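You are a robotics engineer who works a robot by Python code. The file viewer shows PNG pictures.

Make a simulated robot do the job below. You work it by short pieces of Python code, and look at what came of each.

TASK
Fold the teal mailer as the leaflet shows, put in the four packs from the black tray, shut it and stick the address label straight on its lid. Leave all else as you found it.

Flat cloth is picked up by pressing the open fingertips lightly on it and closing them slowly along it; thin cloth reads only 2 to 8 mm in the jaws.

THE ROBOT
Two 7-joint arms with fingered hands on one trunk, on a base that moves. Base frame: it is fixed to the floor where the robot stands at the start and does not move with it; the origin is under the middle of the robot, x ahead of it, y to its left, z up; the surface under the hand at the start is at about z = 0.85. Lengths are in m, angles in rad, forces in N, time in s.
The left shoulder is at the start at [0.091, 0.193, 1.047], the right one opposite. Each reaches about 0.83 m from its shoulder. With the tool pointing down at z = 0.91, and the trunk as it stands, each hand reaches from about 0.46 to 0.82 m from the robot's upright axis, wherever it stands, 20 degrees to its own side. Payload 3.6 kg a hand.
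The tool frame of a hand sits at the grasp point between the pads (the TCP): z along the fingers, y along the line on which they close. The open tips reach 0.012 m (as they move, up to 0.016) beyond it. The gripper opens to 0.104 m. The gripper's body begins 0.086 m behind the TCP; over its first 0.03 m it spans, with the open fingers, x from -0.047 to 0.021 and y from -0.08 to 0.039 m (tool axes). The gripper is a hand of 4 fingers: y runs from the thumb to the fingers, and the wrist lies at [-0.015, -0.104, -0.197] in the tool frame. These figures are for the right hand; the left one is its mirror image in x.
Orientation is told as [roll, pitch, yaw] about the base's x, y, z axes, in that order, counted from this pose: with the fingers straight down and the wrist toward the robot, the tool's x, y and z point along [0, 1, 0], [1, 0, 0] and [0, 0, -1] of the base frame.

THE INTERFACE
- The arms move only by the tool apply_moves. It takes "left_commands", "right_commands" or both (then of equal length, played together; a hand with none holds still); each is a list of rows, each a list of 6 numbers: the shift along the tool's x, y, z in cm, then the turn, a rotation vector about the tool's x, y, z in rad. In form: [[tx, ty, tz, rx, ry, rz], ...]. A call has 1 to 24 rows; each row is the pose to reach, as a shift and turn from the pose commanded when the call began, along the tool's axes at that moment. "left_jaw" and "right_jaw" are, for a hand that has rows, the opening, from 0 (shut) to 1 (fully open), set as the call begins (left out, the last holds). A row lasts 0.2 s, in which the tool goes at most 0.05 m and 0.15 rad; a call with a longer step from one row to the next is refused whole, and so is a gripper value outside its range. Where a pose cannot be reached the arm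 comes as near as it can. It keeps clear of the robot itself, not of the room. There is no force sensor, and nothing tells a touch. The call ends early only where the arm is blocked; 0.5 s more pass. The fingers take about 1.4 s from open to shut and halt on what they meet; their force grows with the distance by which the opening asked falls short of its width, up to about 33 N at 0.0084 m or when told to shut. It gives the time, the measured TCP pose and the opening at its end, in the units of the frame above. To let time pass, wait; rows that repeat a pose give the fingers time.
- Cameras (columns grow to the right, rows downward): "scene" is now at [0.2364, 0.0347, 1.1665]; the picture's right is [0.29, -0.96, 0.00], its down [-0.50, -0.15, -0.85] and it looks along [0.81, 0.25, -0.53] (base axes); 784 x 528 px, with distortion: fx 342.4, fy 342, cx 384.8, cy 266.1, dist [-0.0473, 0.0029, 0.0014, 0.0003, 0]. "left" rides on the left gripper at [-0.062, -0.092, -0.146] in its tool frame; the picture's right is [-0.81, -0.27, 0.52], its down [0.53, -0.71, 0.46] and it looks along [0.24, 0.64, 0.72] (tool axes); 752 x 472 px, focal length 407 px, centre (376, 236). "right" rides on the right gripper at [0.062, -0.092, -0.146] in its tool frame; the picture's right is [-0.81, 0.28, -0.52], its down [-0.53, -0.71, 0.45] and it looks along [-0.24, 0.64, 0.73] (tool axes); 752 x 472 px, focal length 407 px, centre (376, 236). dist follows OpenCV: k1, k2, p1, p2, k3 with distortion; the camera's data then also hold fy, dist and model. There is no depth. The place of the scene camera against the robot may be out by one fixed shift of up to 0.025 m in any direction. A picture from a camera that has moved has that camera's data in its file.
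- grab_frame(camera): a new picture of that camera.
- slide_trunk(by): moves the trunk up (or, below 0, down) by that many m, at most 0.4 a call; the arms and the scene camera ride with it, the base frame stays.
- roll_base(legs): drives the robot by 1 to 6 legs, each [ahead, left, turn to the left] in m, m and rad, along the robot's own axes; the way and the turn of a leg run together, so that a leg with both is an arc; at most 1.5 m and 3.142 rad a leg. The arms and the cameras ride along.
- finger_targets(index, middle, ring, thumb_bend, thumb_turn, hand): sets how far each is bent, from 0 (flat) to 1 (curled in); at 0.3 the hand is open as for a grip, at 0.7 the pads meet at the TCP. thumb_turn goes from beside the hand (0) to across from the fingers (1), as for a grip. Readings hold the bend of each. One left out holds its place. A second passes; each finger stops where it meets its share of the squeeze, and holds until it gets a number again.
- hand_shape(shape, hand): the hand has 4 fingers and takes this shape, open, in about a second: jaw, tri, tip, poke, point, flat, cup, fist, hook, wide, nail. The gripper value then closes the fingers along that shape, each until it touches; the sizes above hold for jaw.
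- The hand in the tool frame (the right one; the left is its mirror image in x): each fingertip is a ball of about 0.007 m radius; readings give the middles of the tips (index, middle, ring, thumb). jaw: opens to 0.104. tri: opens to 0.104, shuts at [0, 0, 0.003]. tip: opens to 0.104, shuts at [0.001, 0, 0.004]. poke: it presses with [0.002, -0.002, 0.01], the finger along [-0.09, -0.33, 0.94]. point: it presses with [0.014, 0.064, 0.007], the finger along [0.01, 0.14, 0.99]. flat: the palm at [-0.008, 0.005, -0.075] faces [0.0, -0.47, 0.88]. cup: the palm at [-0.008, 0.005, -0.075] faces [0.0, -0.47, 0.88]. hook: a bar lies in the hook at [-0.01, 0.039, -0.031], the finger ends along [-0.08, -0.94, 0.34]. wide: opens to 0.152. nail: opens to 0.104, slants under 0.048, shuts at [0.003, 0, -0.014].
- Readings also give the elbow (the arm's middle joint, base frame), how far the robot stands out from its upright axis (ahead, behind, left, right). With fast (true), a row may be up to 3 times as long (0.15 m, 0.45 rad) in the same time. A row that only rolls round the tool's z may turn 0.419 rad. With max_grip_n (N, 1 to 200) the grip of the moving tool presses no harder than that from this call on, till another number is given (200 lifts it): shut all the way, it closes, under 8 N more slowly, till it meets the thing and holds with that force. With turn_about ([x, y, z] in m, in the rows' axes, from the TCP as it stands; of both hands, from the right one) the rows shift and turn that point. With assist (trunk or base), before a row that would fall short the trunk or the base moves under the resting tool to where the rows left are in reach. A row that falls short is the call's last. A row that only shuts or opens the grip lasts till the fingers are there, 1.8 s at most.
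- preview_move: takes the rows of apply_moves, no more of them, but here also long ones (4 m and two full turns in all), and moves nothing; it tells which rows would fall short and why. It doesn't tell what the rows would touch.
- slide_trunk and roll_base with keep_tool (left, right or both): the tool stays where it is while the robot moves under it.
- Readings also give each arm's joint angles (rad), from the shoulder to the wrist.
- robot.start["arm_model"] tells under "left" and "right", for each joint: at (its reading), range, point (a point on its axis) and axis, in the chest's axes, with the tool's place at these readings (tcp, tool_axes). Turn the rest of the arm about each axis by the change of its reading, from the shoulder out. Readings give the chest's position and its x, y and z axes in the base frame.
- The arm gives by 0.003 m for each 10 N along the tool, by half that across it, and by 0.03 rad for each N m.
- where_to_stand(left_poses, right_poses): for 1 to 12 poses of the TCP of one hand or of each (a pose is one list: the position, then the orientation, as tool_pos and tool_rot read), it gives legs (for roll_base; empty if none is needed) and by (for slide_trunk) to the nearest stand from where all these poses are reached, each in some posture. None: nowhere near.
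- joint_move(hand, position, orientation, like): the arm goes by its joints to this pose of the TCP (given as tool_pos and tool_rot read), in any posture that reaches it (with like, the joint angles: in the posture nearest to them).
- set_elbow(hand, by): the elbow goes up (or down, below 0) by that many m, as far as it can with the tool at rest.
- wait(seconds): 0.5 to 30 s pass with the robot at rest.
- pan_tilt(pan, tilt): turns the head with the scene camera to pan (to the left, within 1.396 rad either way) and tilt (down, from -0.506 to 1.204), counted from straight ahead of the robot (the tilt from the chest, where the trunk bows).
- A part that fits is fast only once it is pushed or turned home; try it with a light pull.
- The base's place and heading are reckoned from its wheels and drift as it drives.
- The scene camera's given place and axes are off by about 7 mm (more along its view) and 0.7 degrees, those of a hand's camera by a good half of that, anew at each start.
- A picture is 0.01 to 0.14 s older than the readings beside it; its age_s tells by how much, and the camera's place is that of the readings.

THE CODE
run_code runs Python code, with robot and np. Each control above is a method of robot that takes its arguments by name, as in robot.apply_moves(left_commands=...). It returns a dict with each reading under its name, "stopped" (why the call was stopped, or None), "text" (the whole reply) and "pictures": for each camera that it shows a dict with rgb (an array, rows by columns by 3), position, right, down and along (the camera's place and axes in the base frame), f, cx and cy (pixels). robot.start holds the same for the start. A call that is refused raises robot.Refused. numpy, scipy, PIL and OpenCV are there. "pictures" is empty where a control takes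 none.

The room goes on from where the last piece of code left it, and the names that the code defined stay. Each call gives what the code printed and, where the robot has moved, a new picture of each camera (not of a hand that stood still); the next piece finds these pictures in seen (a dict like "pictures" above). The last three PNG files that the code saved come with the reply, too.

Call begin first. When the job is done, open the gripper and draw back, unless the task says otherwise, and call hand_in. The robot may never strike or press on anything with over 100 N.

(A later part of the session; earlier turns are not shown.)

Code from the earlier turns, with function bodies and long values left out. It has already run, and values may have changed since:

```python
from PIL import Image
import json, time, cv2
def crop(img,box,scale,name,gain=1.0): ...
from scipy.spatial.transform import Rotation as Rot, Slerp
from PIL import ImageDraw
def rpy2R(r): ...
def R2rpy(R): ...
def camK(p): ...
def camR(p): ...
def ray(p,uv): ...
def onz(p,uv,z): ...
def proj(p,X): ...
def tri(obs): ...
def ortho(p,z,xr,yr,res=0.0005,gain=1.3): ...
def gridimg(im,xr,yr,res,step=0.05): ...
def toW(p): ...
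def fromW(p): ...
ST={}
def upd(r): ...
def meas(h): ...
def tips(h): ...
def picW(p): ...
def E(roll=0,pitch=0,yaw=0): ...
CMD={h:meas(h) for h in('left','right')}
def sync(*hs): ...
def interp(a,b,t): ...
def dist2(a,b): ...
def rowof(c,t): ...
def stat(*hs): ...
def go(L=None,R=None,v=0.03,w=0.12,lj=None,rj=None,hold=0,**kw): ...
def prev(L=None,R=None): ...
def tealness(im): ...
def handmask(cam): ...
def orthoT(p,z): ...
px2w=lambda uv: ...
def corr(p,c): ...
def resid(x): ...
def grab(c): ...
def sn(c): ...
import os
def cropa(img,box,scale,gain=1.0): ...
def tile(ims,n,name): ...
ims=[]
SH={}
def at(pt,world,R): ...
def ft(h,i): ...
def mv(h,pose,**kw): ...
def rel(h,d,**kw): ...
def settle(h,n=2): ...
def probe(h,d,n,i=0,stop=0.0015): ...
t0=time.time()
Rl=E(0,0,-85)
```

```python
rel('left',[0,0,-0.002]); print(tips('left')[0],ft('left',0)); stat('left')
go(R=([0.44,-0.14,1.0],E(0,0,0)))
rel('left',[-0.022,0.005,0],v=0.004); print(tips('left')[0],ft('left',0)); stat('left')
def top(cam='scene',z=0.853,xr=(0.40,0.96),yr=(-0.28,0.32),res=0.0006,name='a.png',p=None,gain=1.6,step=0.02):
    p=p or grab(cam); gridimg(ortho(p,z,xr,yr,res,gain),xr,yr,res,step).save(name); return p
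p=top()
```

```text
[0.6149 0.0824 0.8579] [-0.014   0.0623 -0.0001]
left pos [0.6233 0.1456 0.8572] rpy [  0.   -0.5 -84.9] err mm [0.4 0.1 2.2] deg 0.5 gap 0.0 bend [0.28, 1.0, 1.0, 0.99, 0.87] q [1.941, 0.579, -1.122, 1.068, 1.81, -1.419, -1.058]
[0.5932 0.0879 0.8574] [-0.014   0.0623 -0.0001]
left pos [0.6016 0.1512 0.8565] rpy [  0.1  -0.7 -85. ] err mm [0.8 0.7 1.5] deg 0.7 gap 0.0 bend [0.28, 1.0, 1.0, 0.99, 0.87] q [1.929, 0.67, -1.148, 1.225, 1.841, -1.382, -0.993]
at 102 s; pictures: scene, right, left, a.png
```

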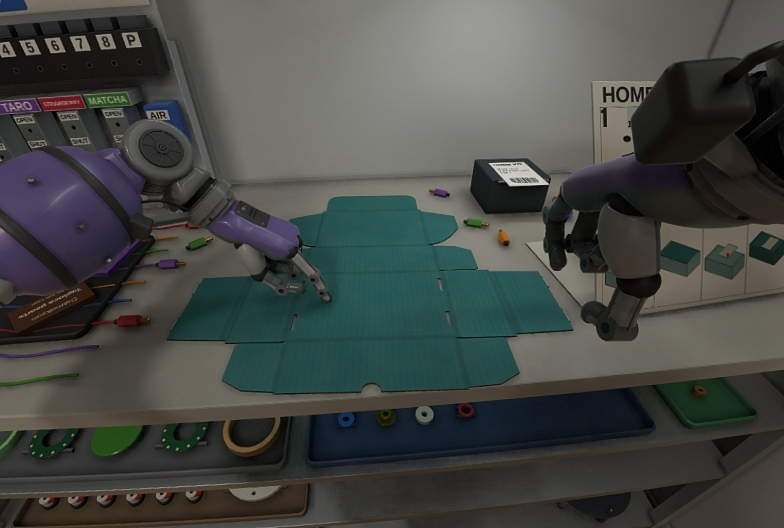

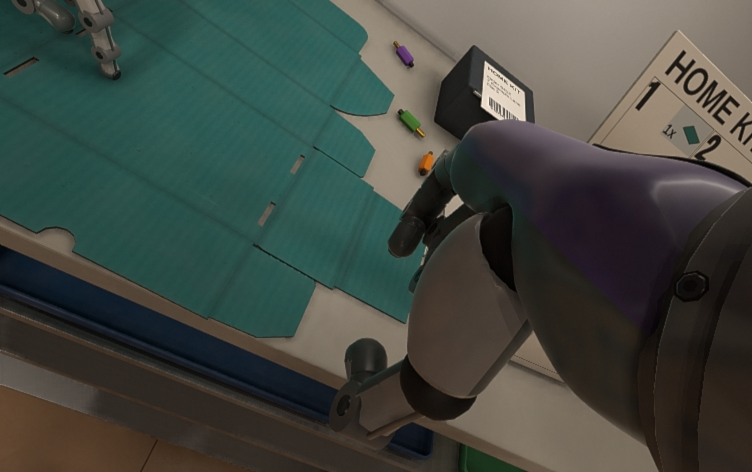

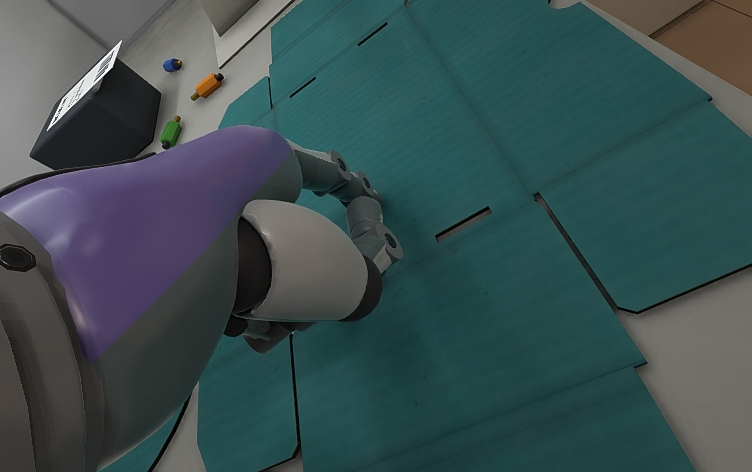

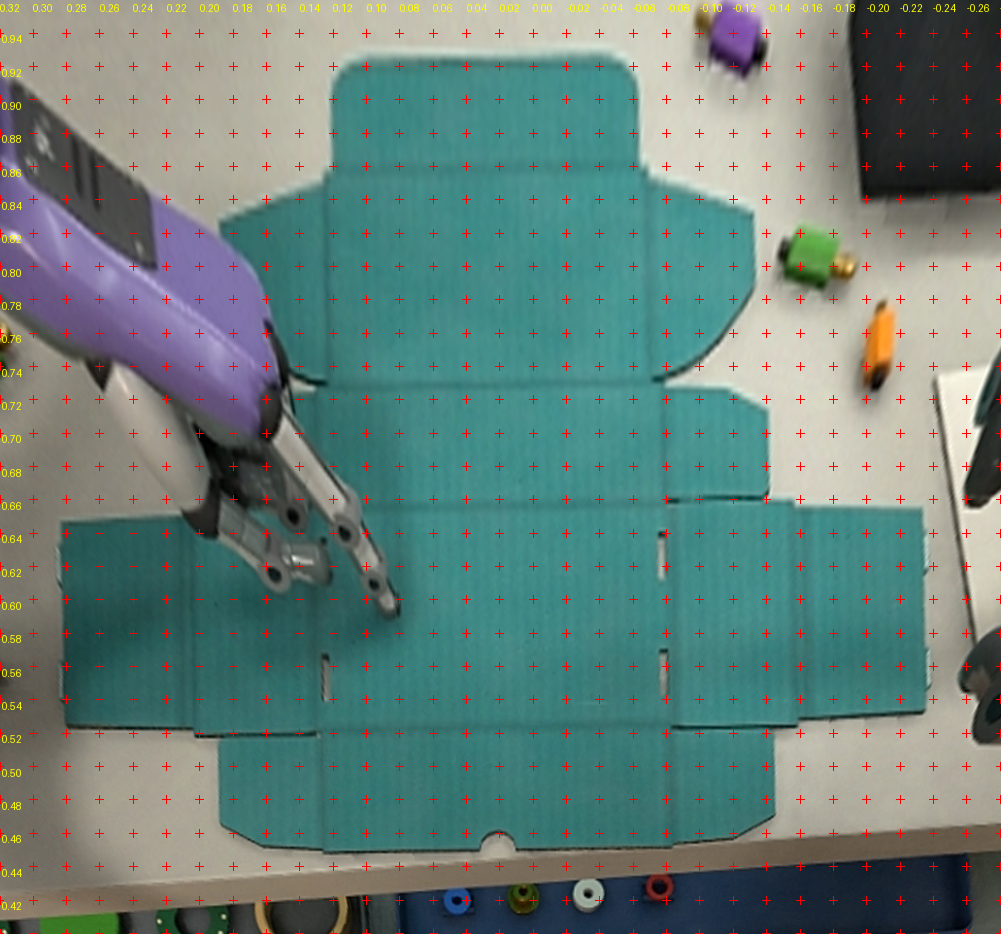

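```python
rel('left',[0,0,0.012]); rel('left',[0.025,0.017,0]); rel('left',[0,0,-0.012],v=0.004); print(tips('left')[0],ft('left',0)); stat('left')
go(R=(None,None),rj=0.52,hold=4); print(ST['right_fingertips'],ST['right_bend'])
sync('right')
Rr=E(0,-7,0)
prev(R=at(ft('right',3),[0.436,0.05,0.86],Rr))
go(R=[at(ft('right',3),[0.43,-0.05,0.95],Rr),at(ft('right',3),[0.435,0.045,0.90],Rr),at(ft('right',3),[0.437,0.05,0.872],Rr)]); settle('right')
stat('right'); print(tips('right'))
```

```text
[0.6182 0.1043 0.858 ] [-0.0137  0.0624  0.0003]
left pos [0.6264 0.1676 0.8577] rpy [  0.1  -0.6 -85. ] err mm [0.5 0.1 2.7] deg 0.6 gap 0.0 bend [0.28, 1.0, 1.0, 0.99, 0.87] q [1.955, 0.6, -1.129, 1.025, 1.836, -1.443, -1.114]
[[0.0004, 0.0336, -0.0098], [-0.0086, -0.0049, -0.0475], [-0.0252, -0.007, -0.0571], [0.0002, -0.0351, -0.0105]] [0.55, 0.93, 0.95, 0.38, 1.0]
every row is in reach
right fingertips at the last pose, as now bent (base frame): [[0.562, 0.269, 0.869], [0.519, 0.272, 0.901], [0.511, 0.257, 0.91], [0.496, 0.287, 0.861]]
right pos [0.4738 0.0498 0.867 ] rpy [ 0.  -7.3 -0.4] err mm [ 0.7 -0.   1.1] deg 0.5 gap 0.0539 bend [0.55, 0.93, 0.95, 0.38, 1.0] q [2.138, 0.283, -1.587, 2.119, 0.775, -1.754, 1.77]
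[[0.5059 0.0499 0.881 ]
 [0.4629 0.0412 0.9135]
 [0.4595 0.0247 0.9228]
 [0.4377 0.0502 0.873 ]]
at 109 s; pictures: scene, right, left
```

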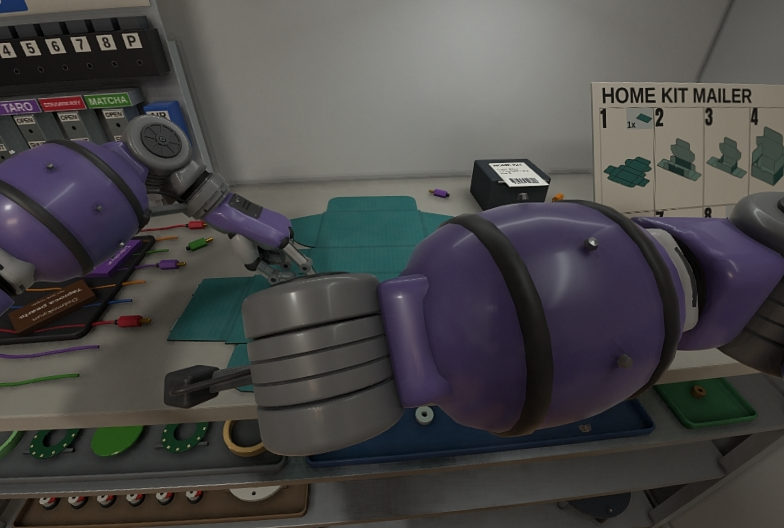

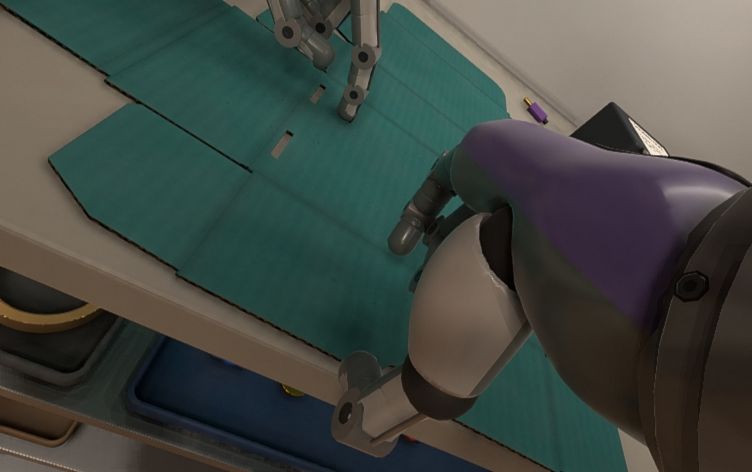

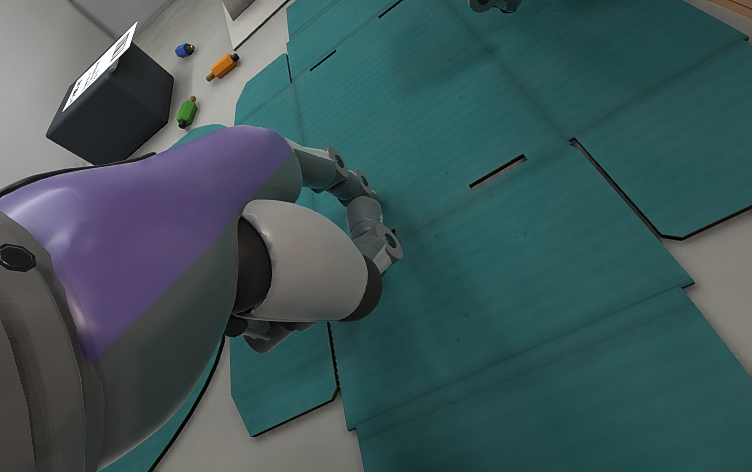

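```python
rel('right',[0,0,-0.008])
probe('right',[0,0,-0.001],10,i=3,stop=0.0022)
print(ft('right',3)); stat('right')
p=grab('right'); crop(p['rgb'],(240,290,470,472),4,'a.png',2.0)
```

```text
0 tip [0.4373 0.0503 0.8635] lag 1.6 arm 1.6
1 tip [0.437  0.0507 0.8626] lag 1.8 arm 1.7
2 tip [0.4375 0.0503 0.8618] lag 2.0 arm 1.9
3 tip [0.4362 0.0504 0.8605] lag 1.6 arm 1.6
4 tip [0.4384 0.0508 0.8602] lag 2.3 arm 2.2
[ 0.0002 -0.0351 -0.0105]
right pos [0.4745 0.0503 0.8541] rpy [ 0.1 -7.1 -0.4] err mm [1.4 0.5 1.2] deg 0.4 gap 0.0539 bend [0.55, 0.93, 0.95, 0.38, 1.0] q [2.122, 0.283, -1.621, 2.114, 0.745, -1.733, 1.784]
at 113 s; pictures: scene, right, a.png
```

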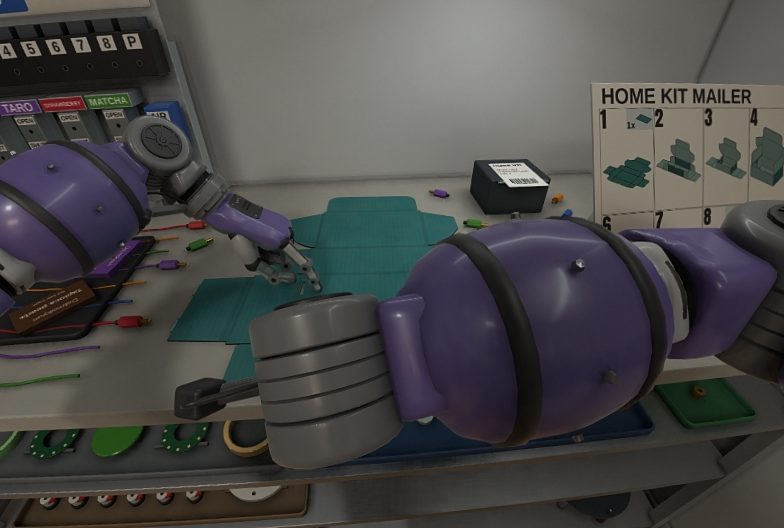

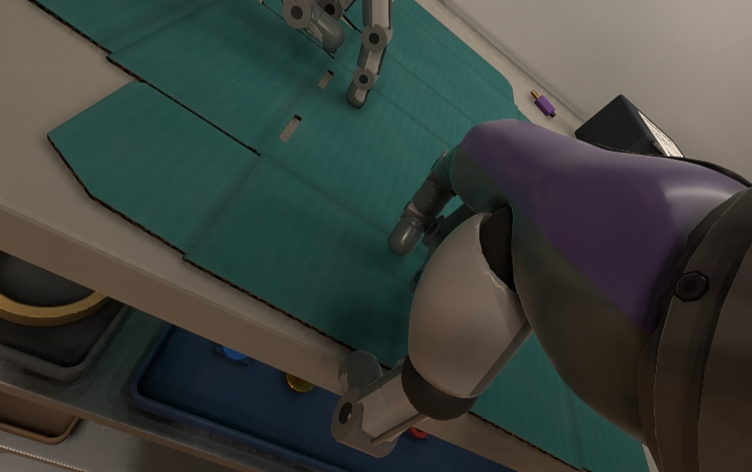

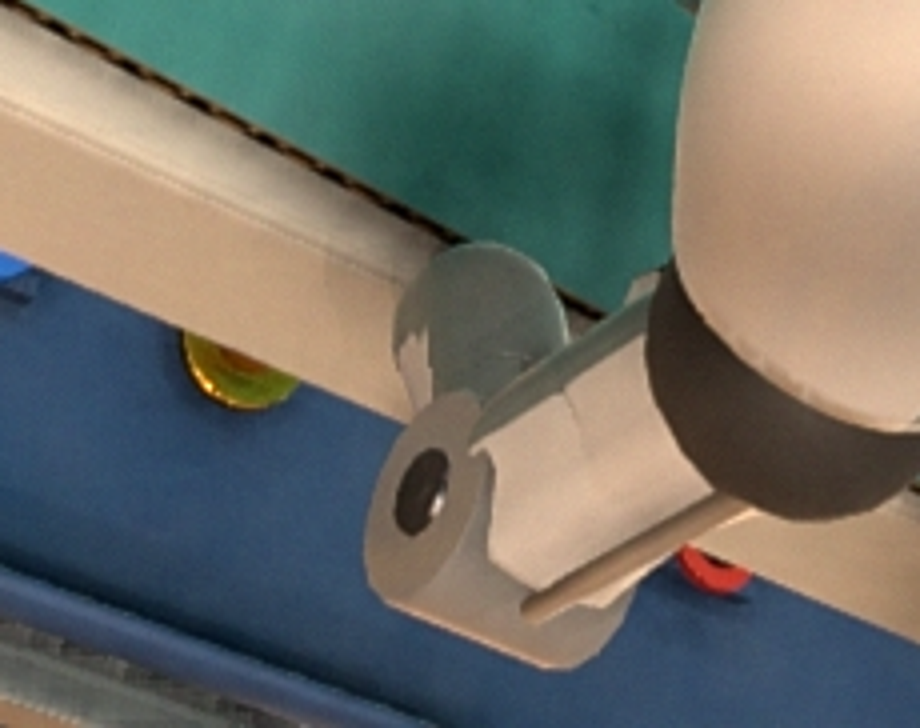

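```python
def probe(h,d,n,i=0,stop=0.001,verbose=True):
    d=np.array(d,float); f0=ft(h,i)
    for k in range(n):
        rel(h,d); df=ft(h,i)-f0; e=meas(h)[0]-CMD[h][0]
        if verbose: print(k,'tip',tips(h)[i],'defl',(df*1000).round(1),'arm',(e*1000).round(1))
        if np.linalg.norm(df)>stop: return True
    return False
rel('right',[0.002,0,0])
probe('right',[0,0,-0.001],6,i=3,stop=0.0006)
p=grab('right'); crop(p['rgb'],(240,290,470,472),4,'a.png',2.0)
```

```text
0 tip [0.4396 0.0508 0.8594] defl [0. 0. 0.] arm [0.6 0.6 1.4]
1 tip [0.4393 0.0513 0.8583] defl [0. 0. 0.] arm [0.3 1.1 1.4]
2 tip [0.4389 0.051  0.8581] defl [0. 0. 0.] arm [-0.1  0.8  2.1]
3 tip [0.439  0.0503 0.8559] defl [0. 0. 0.] arm [0.  0.2 0.9]
4 tip [0.4396 0.0515 0.8552] defl [0. 0. 0.] arm [0.6 1.3 1.2]
5 tip [0.4394 0.0522 0.8548] defl [ 0.6 -0.4 -0.1] arm [0.8 1.5 1.7]
at 116 s; pictures: scene, right, left, a.png
```

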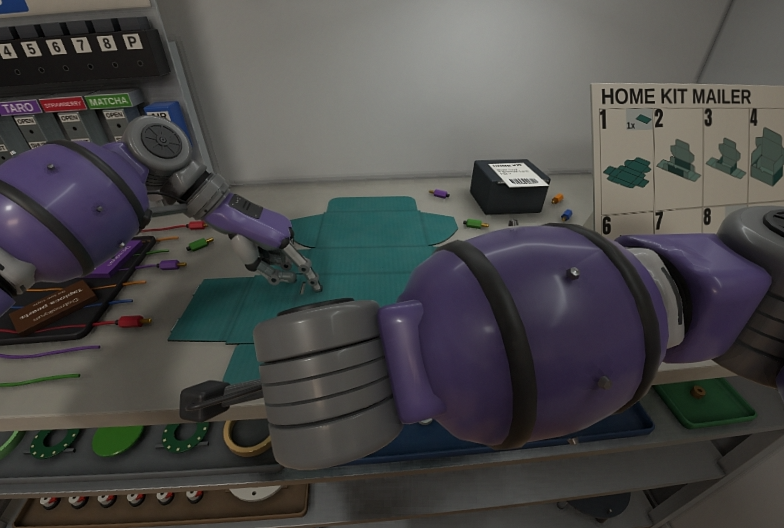

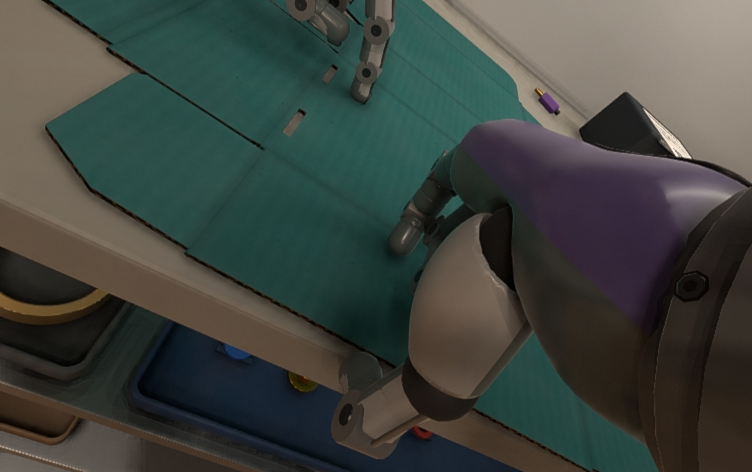

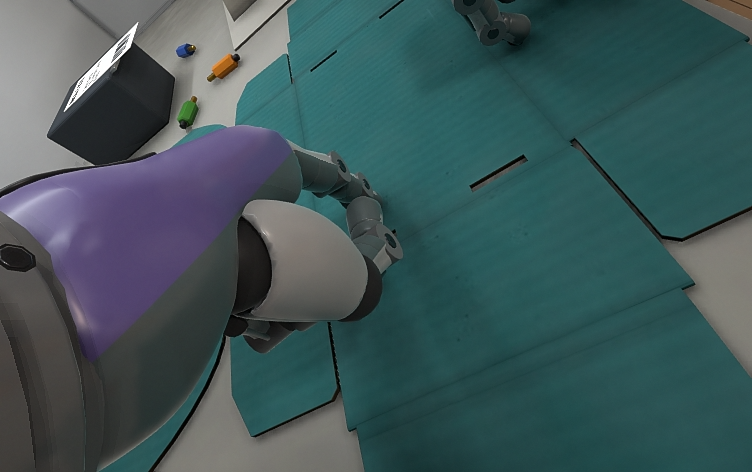

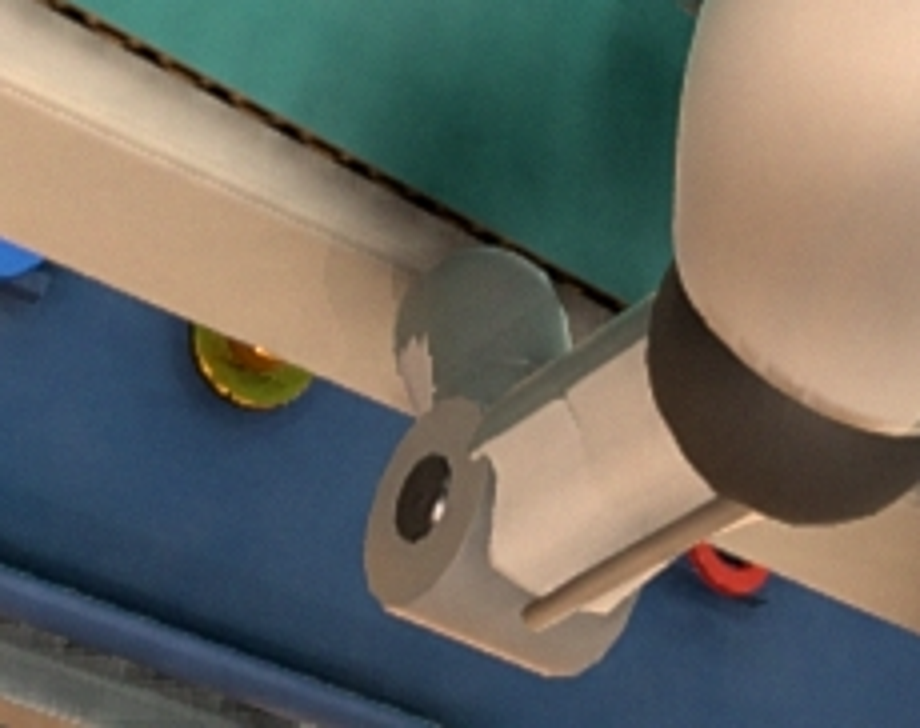

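```python
ims=[]
for k in range(6):
    rel('right',[0.0025,0,0]); print(tips('right')[3],ft('right',3),(meas('right')[0]-CMD['right'][0])*1000)
    p=grab('right'); ims.append(cropa(p['rgb'],(170,200,470,472),1.7,2.0))
tile(ims,3,'a.png')
```

```text
[0.4391 0.05   0.8539] [-0.0006 -0.0361 -0.0095] [-1.4893  0.6826  2.0441]
[0.4402 0.0489 0.8534] [-0.0006 -0.0361 -0.0095] [-2.9701 -0.3857  1.4441]
[0.4412 0.0519 0.8554] [ 0.     -0.0367 -0.0103] [-3.7818  2.152   2.6441]
[0.4418 0.0517 0.856 ] [ 0.     -0.0367 -0.0103] [-5.7202  1.9951  3.1441]
[0.4404 0.0517 0.8551] [ 0.0004 -0.0382 -0.0098] [-8.1143  1.6094  2.7441]
[0.441  0.0511 0.8556] [ 0.0001 -0.039  -0.01  ] [-9.2283  1.4715  3.0441]
at 120 s; pictures: scene, right, left, a.png
```

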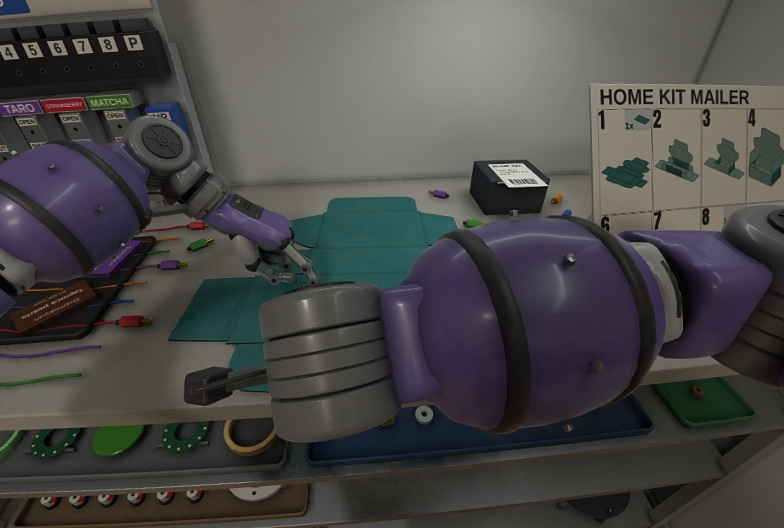

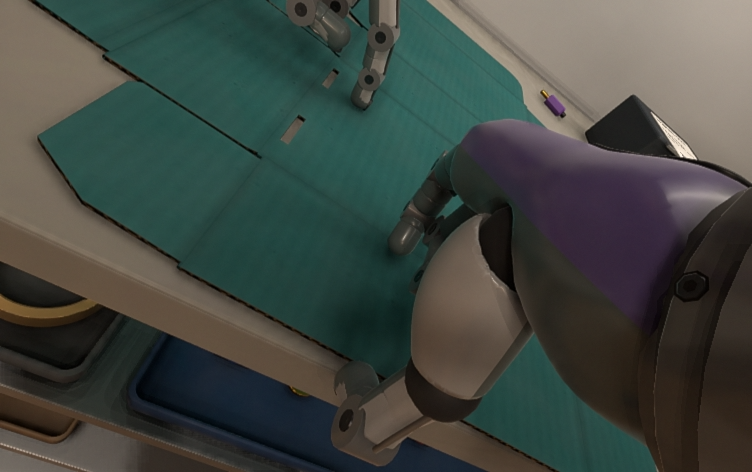

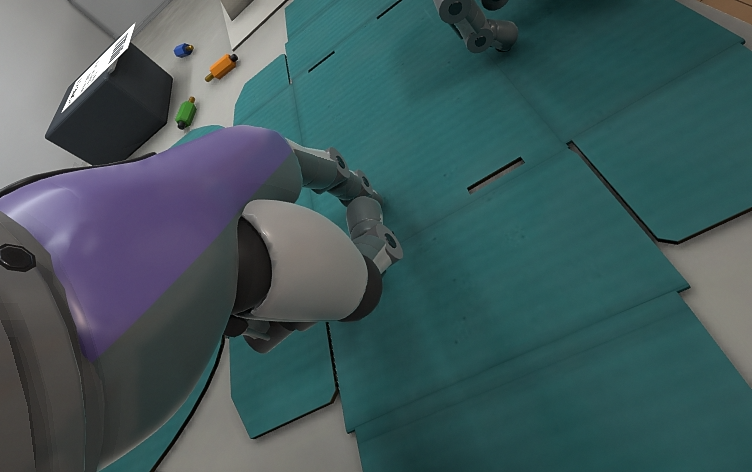

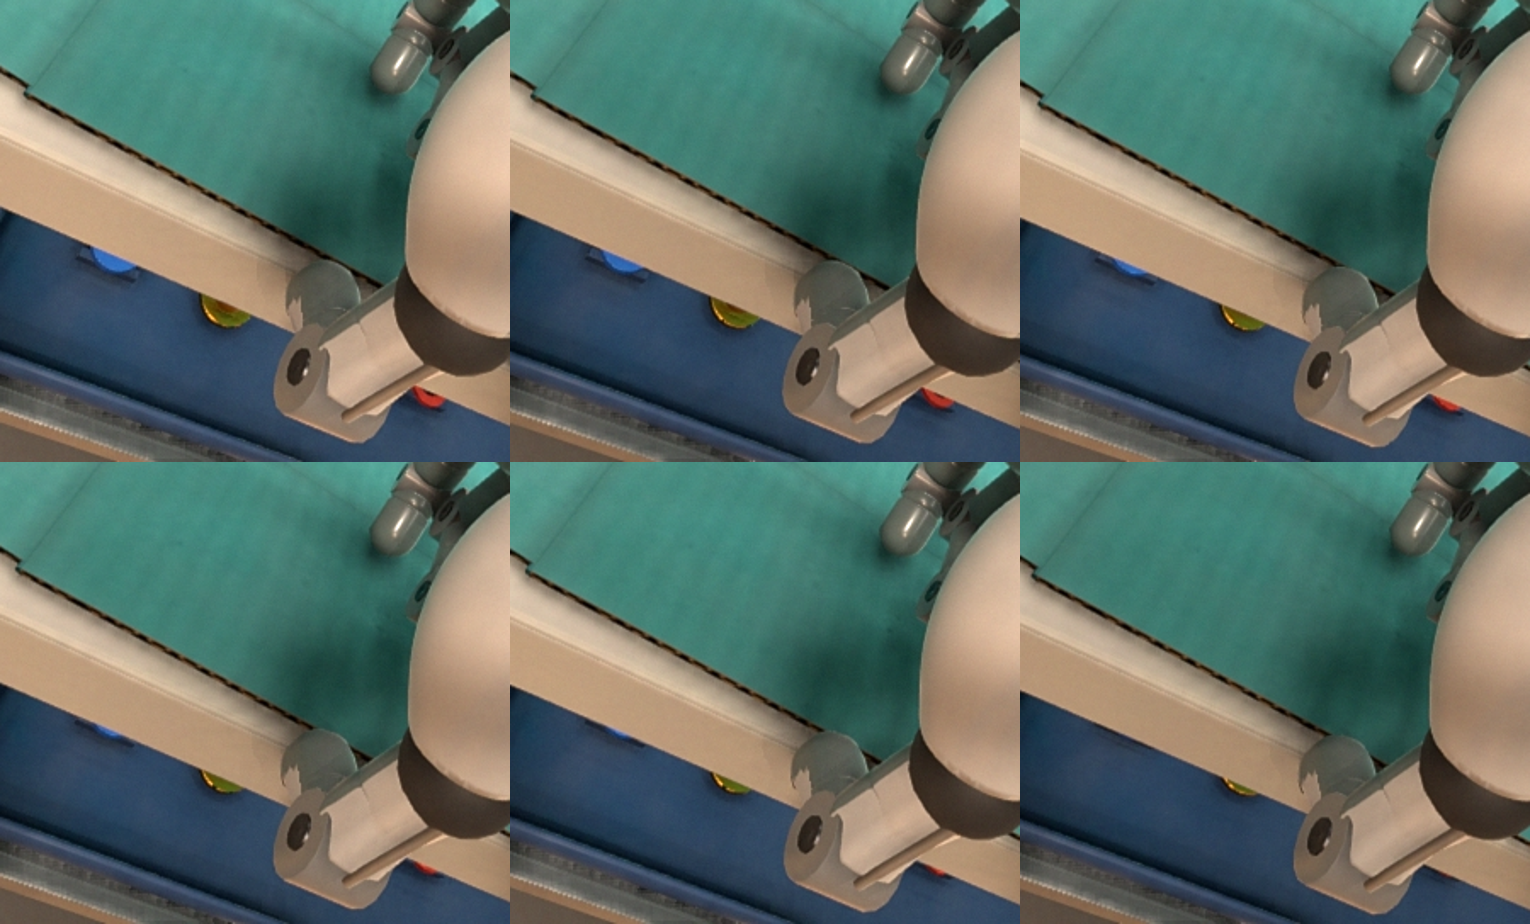

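```python
rel('right',[-0.018,0,0]); rel('right',[0,0,0.02]); stat('right'); print(tips('right')[3],ft('right',3))
p=top('right',z=0.851,xr=(0.41,0.54),yr=(0.0,0.22),res=0.0002,step=0.01,gain=2)
```

```text
right pos [0.4725 0.0493 0.8671] rpy [-0.1 -7.2 -0.2] err mm [ 0.4 -0.5  0.2] deg 0.3 gap 0.0534 bend [0.55, 0.93, 0.95, 0.38, 1.0] q [2.147, 0.286, -1.588, 2.128, 0.782, -1.756, 1.775]
[0.4397 0.0495 0.8739] [ 0.0001 -0.0317 -0.0109]
at 122 s; pictures: scene, right, left, a.png
```

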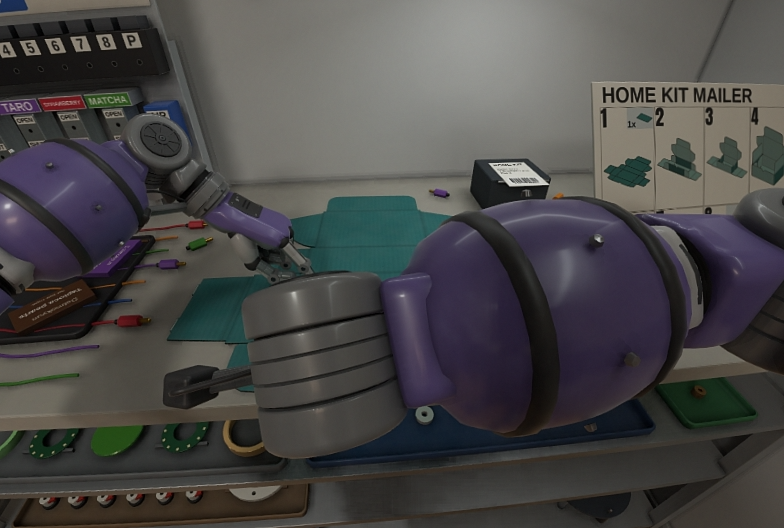

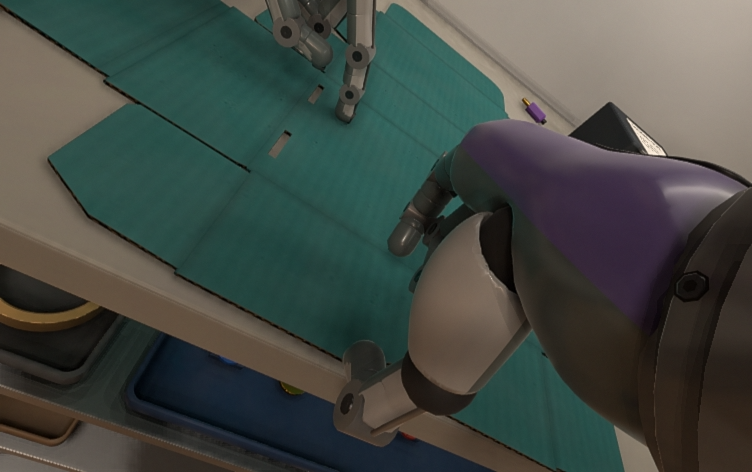

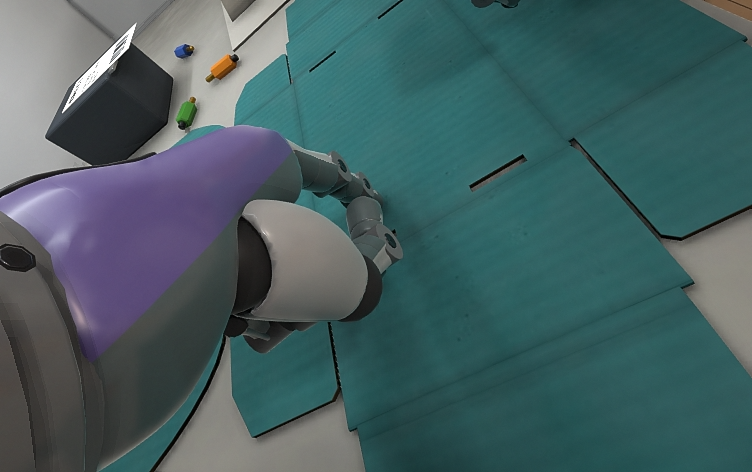

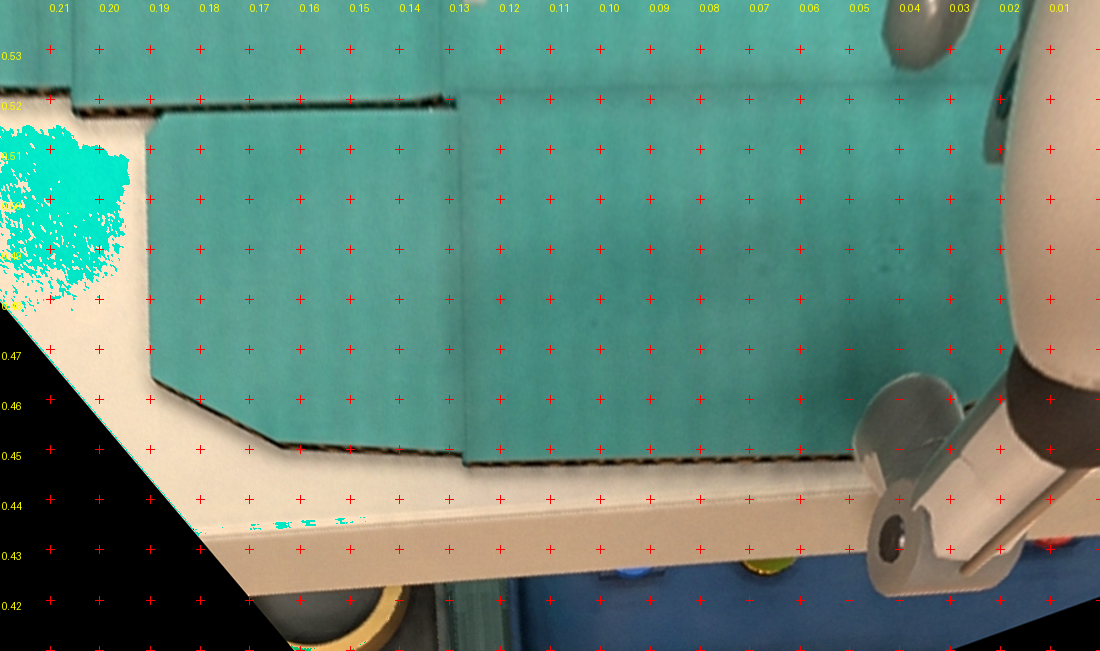

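```python
def ortho(p,z,xr,yr,res=0.0005,gain=1.3):
    xs=np.arange(xr[1],xr[0],-res); ys=np.arange(yr[1],yr[0],-res)
    Y,X=np.meshgrid(ys,xs); P=np.stack([X,Y,np.full_like(X,z)],-1).reshape(-1,3)
    uv=proj(p,P).reshape(X.shape+(2,)).astype(np.float32)
    im=cv2.remap(p['rgb'],uv[...,0],uv[...,1],cv2.INTER_CUBIC)
    return np.clip(im*float(gain),0,255).astype(np.uint8)
def shape(h,s,j=None):
    upd(robot.hand_shape(shape=s,hand=h))
    if j is not None: go(**{('L' if h=='left' else 'R'):(None,None),('lj' if h=='left' else 'rj'):j},hold=4)
    else: upd(robot.wait(seconds=0.7))
    print(h,s,ST[h+'_bend'],ST[h+'_fingertips'])
rel('left',[0,0,0.05])
go(R=[([0.46,0.0,0.92],E(0,-7,0)),([0.46,-0.14,0.96],E(0,0,10))])
shape('left','flat'); sync()
Rl=E(0,8,-85)
go(L=at(ft('left',1),[0.63,0.04,0.872],Rl)); settle('left'); print(tips('left'))
probe('left',[0,0,-0.002],12,i=1,stop=0.005)
print(tips('left'))
```

```text
left flat [0.0, 0.0, 0.0, 0.32, 0.01] [[-0.0121, 0.0957, -0.0253], [0.011, 0.1056, -0.0191], [0.0318, 0.0977, -0.024], [-0.0422, 0.0561, -0.0476]]
[[0.6053 0.0482 0.8796]
 [0.629  0.0411 0.8719]
 [0.6492 0.0499 0.8776]
 [0.574  0.0823 0.9066]]
0 tip [0.6291 0.0396 0.8714] defl [0. 0. 0.] arm [ 0.1 -0.2  1.5]
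1 tip [0.6298 0.0395 0.8675] defl [0. 0. 0.] arm [ 0.6 -0.4 -0.5]
2 tip [0.6304 0.0405 0.8667] defl [0. 0. 0.] arm [1.1 0.6 0.7]
3 tip [0.6304 0.0404 0.8646] defl [0. 0. 0.] arm [1.1 0.5 0.6]
4 tip [0.6282 0.0403 0.8619] defl [0. 0. 0.] arm [-0.9  0.5 -0.2]
5 tip [0.6302 0.0412 0.8606] defl [0. 0. 0.] arm [1.1 1.3 0.5]
6 tip [0.6292 0.0393 0.8603] defl [ 0.4  1.1 -0.3] arm [-0.3  0.5  1.9]
7 tip [0.6306 0.0387 0.8591] defl [ 0.4  1.3 -2.5] arm [0.8 0.4 0.4]
8 tip [0.6286 0.0394 0.8589] defl [-0.4  0.3 -1.3] arm [-0.2  0.   2.7]
9 tip [0.6299 0.0386 0.8589] defl [ 0.   1.3 -2.5] arm [0.5 0.2 3.1]
10 tip [0.6289 0.0389 0.8578] defl [-1.2  1.  -1.3] arm [0.7 0.2 4.7]
11 tip [0.6293 0.0355 0.8575] defl [-0.4  2.7 -1.8] arm [ 0.3 -1.6  4.8]
[[0.6058 0.0457 0.8633]
 [0.6293 0.0355 0.8575]
 [0.6497 0.0474 0.8617]
 [0.5741 0.0805 0.889 ]]
at 135 s; pictures: scene, right, left
```

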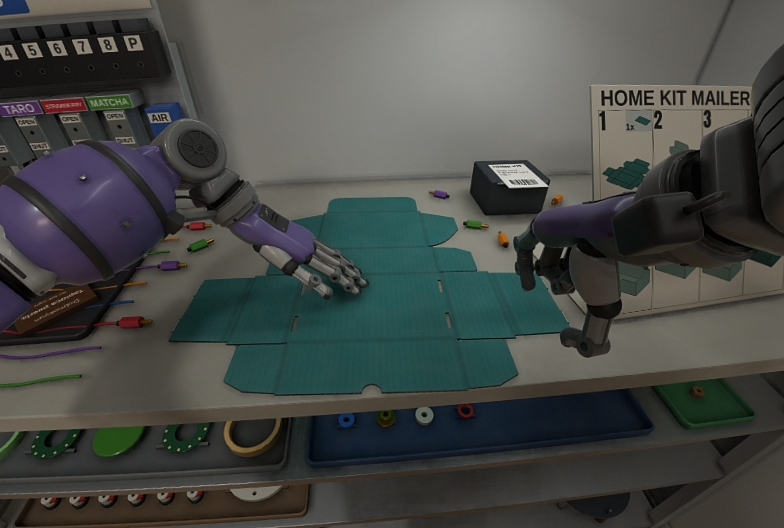

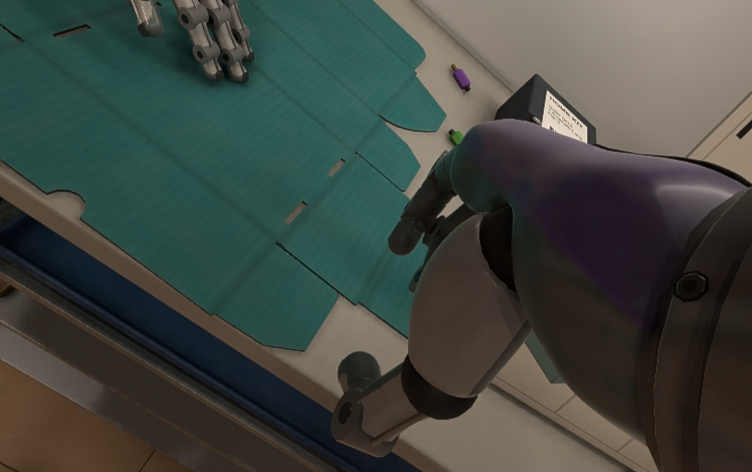

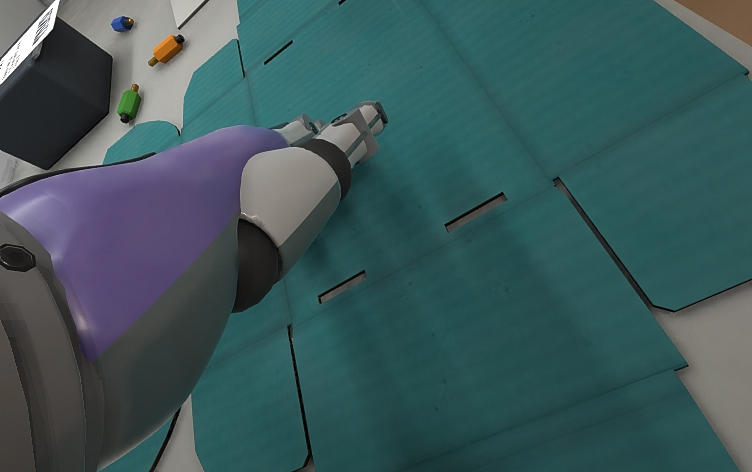

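```python
rel('left',[0,0,0.003]); stat('left')
rel('left',[-0.022,0.006,0],v=0.004); stat('left'); print(tips('left'))
p=top()
```

```text
left pos [0.6099 0.1447 0.8506] rpy [ -0.1   6.6 -85.5] err mm [ 0.2 -1.2  3.8] deg 1.5 gap 0.0962 bend [0.0, 0.0, 0.0, 0.7, 0.0] q [1.955, 0.581, -1.18, 1.155, 1.73, -1.436, -0.965]
left pos [0.5879 0.1515 0.8512] rpy [  0.1   6.7 -85. ] err mm [ 0.2 -0.4  4.4] deg 1.3 gap 0.0962 bend [0.0, 0.0, 0.0, 0.7, 0.0] q [1.957, 0.668, -1.208, 1.302, 1.754, -1.405, -0.895]
[[0.5844 0.0528 0.8651]
 [0.6085 0.0451 0.858 ]
 [0.6283 0.0548 0.8637]
 [0.5524 0.0872 0.891 ]]
at 137 s; pictures: scene, left, a.png
```

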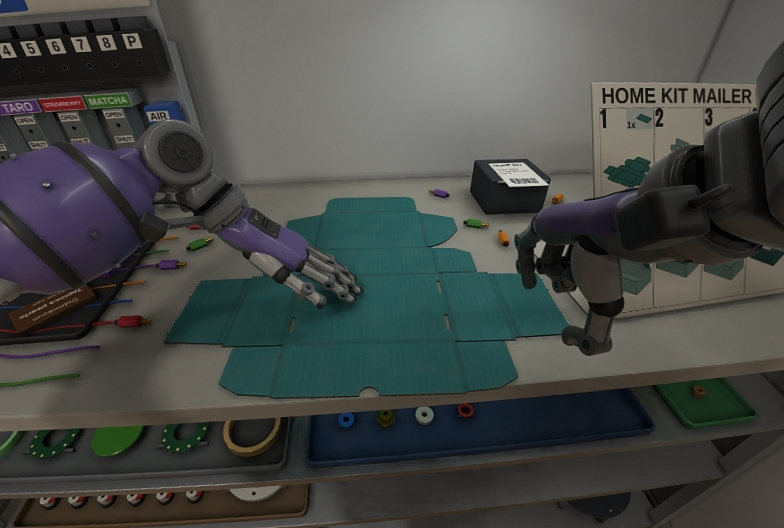

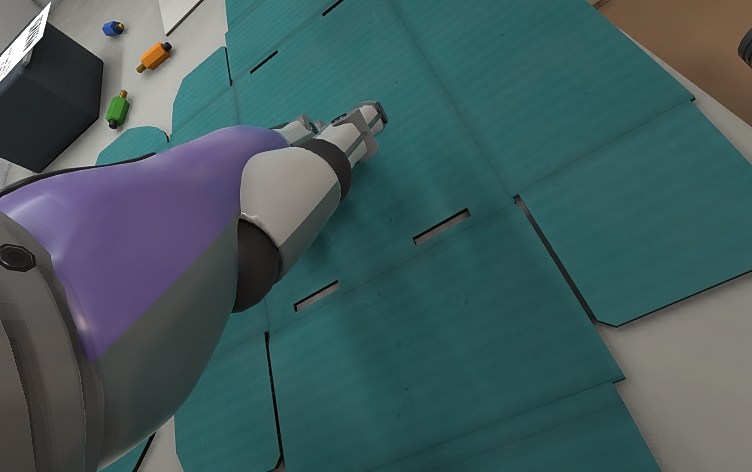

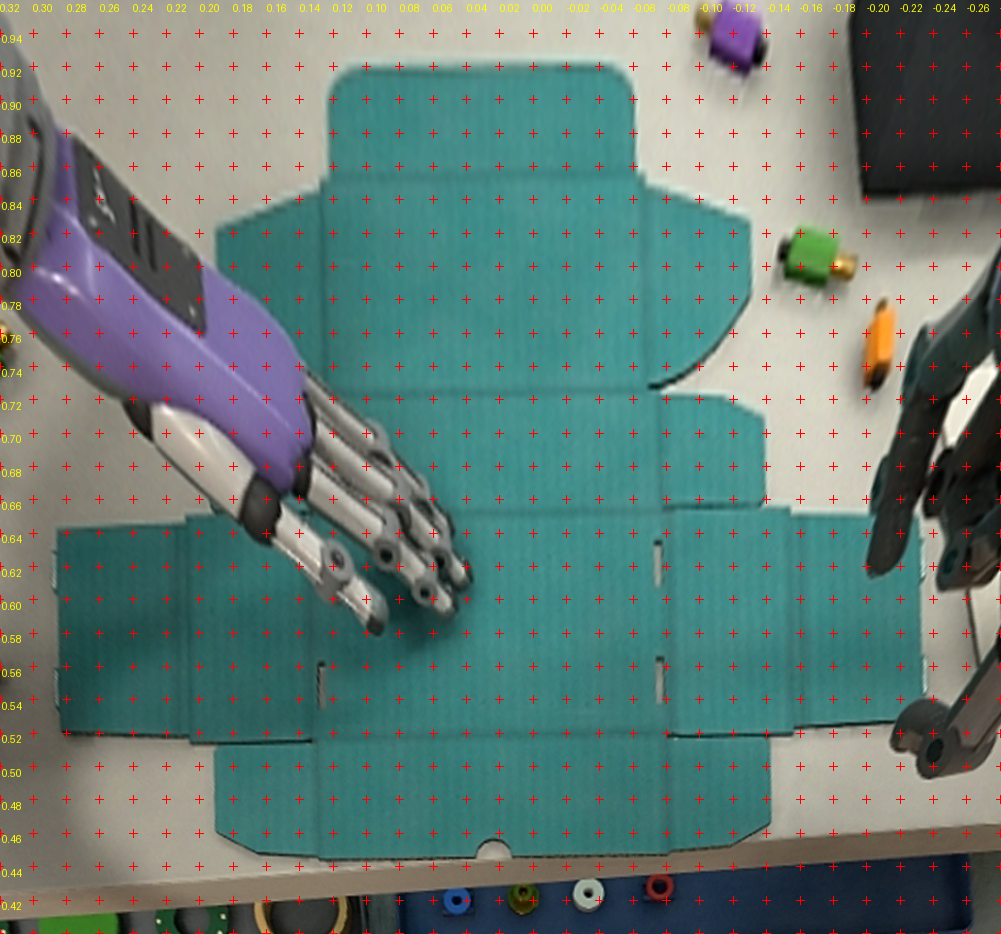

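```python
A_=0.067;B_=0.1068
def mir(P,sx=1,sy=1): return [(x*sx,y*sy) for x,y in P]
ear=[(0.0697,0.1048),(0.0697,0.163),(0.0735,0.1668),(0.1218,0.1668),(0.135,0.142),(0.1378,0.1048)]
dust=[(0.142,0.0972),(0.146,0.115),(0.157,0.131),(0.174,0.146),(0.196,0.1605),(0.240,0.1605),(0.262,0.0972)]
PAN={'base':(None,None,None,[(-A_,-B_),(-A_,B_),(A_,B_),(A_,-B_)]),
'F':('base',(-A_,0),(0,1),[(-A_,-.1048),(-A_,.1048),(-.140,.1048),(-.140,.011),(-.131,.007),(-.129,0),(-.131,-.007),(-.140,-.011),(-.140,-.1048)]),
'B':('base',(A_,0),(0,-1),[(A_,-.1048),(A_,.1048),(.1394,.1048),(.1394,-.1048)]),
'lid':('B',(.1394,0),(0,-1),[(.1394,-.0972),(.1394,.0972),(.269,.0972),(.269,-.0972)]),
'T':('lid',(.269,0),(0,-1),[(.269,-.092),(.269,.092),(.317,.092),(.331,.086),(.3366,.072),(.3366,-.072),(.331,-.086),(.317,-.092)])}
for s,n in((1,'L'),(-1,'R')):
    PAN['eF'+n]=('F',(0,s*.1048),(s,0),mir(ear,-1,s)); PAN['eB'+n]=('B',(0,s*.1048),(s,0),mir(ear,1,s))
    PAN['d'+n]=('lid',(0,s*.0972),(s,0),mir(dust,1,s))
    PAN['S'+n]=('base',(0,s*B_),(s,0),mir([(-.068,B_),(-.068,.181),(.068,.181),(.068,B_)],1,s))
    PAN['p'+n]=('S'+n,(0,s*.181),(s,0),mir([(-.063,.181),(-.063,.187),(.063,.187),(.063,.181)],1,s))
    PAN['I'+n]=('p'+n,(0,s*.187),(s,0),mir([(-.063,.187),(-.061,.258),(.061,.258),(.063,.187)],1,s))
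BX=dict(x=0.586,y=0.0285,z=0.852,yaw=0.55); BX.update({k:0.0 for k in PAN if k!='base'})
def ptf(n,S=None):
    S=S or BX
    if n=='base': return Rot.from_euler('xyz',[S.get('roll',0),S.get('pitch',0),S['yaw']],degrees=True).as_matrix(),np.array([S['x'],S['y'],S['z']])
    par,o,ax,_=PAN[n]; R,t=ptf(par,S); o=np.array([*o,0.]); Q=Rot.from_rotvec(np.array([*ax,0.])*np.radians(S[n])).as_matrix()
    return R@Q, t+R@(o-Q@o)
def pw(n,X,Y,Z=0,**kw):
    S=dict(BX);S.update(kw); R,t=ptf(n,S); return R@np.array([X,Y,Z])+t
def bw(X,Y,Z=0): return pw('base',X,Y,Z)
def poly(n,S=None):
    R,t=ptf(n,S); P=np.array(PAN[n][3]); return np.c_[P,np.zeros(len(P))]@R.T+t
def over(p,box=None,scale=2,gain=1.7,S=None,only=None):
    H,Wd=p['rgb'].shape[:2]; box=box or (0,0,Wd,H)
    I=Image.fromarray(cropa(p['rgb'],box,scale,gain)); d=ImageDraw.Draw(I)
    for n in (only or PAN):
        P=poly(n,S)
        for a,b in zip(P,np.roll(P,-1,0)):
            X=a+(b-a)*np.linspace(0,1,9)[:,None]; c=(X-p['position'])@camR(p).T
            ok=(c[:,2]>0.03)&(np.hypot(c[:,0],c[:,1])<2*c[:,2])
            if ok.sum()<2: continue
            uv=(proj(p,X[ok])+0.5-box[:2])*scale; d.line([tuple(u) for u in uv],fill=(255,60,60),width=1)
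    return np.array(I)
def sv(a,name='a.png'): Image.fromarray(a).save(name)
rel('left',[0,0,0.012]); rel('left',[0.028,0.01,0]); rel('left',[0,0,-0.011],v=0.004); stat('left'); print(tips('left'))
shape('right','nail',0.5); sync('right')
Rr=E(0,-7,0)
go(R=[at(ft('right',3),[0.42,-0.06,0.92],Rr),at(ft('right',3),[0.425,-0.06,0.84],Rr)]); settle('right'); print(tips('right'))
sv(over(grab('right'),scale=1.6)); sv(over(grab('left'),scale=1.6),'b.png')
```

```text
left pos [0.6166 0.1617 0.8513] rpy [ -0.2   7.2 -85.4] err mm [ 0.9 -0.1  3.5] deg 0.9 gap 0.0962 bend [0.0, 0.0, 0.0, 0.7, 0.0] q [1.979, 0.586, -1.196, 1.105, 1.744, -1.456, -1.009]
[[0.6125 0.063  0.8644]
 [0.637  0.0529 0.8585]
 [0.6564 0.0647 0.8627]
 [0.5809 0.0973 0.8907]]
right nail [0.57, 0.93, 0.95, 0.38, 1.0] [[0.0004, 0.0335, -0.0111], [-0.0086, -0.0049, -0.0475], [-0.0253, -0.007, -0.0553], [0.0009, -0.0339, -0.0116]]
STOPPED: stopped in row 1 (right hand): the arm was blocked; the commanded pose is now the measured one
Traceback (most recent call last):
  File "code22", line 43, in <module>
    go(R=[at(ft('right',3),[0.42,-0.06,0.92],Rr),at(ft('right',3),[0.425,-0.06,0.84],Rr)]); settle('right'); print(tips('right'))
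                                                                                            ~~~~~~^^^^^^^^^
  File "code13", line 13, in settle
    mv(h,t)
    ~~^^^^^
  File "code13", line 4, in mv
    def mv(h,pose,**kw): return go(**{('L' if h=='left' else 'R'):pose},**kw)
                                ~~^^^^^^^^^^^^^^^^^^^^^^^^^^^^^^^^^^^^^^^^^^^
  File "code6", line 67, in go
    print('STOPPED:',r['stopped']); sync(*seq.keys()); raise RuntimeError('stopped: '+str(r['stopped']))
                                                       ^^^^^^^^^^^^^^^^^^^^^^^^^^^^^^^^^^^^^^^^^^^^^^^^^
RuntimeError: stopped: stopped in row 1 (right hand): the arm was blocked; the commanded pose is now the measured one
at 146 s; pictures: scene, right, left
```

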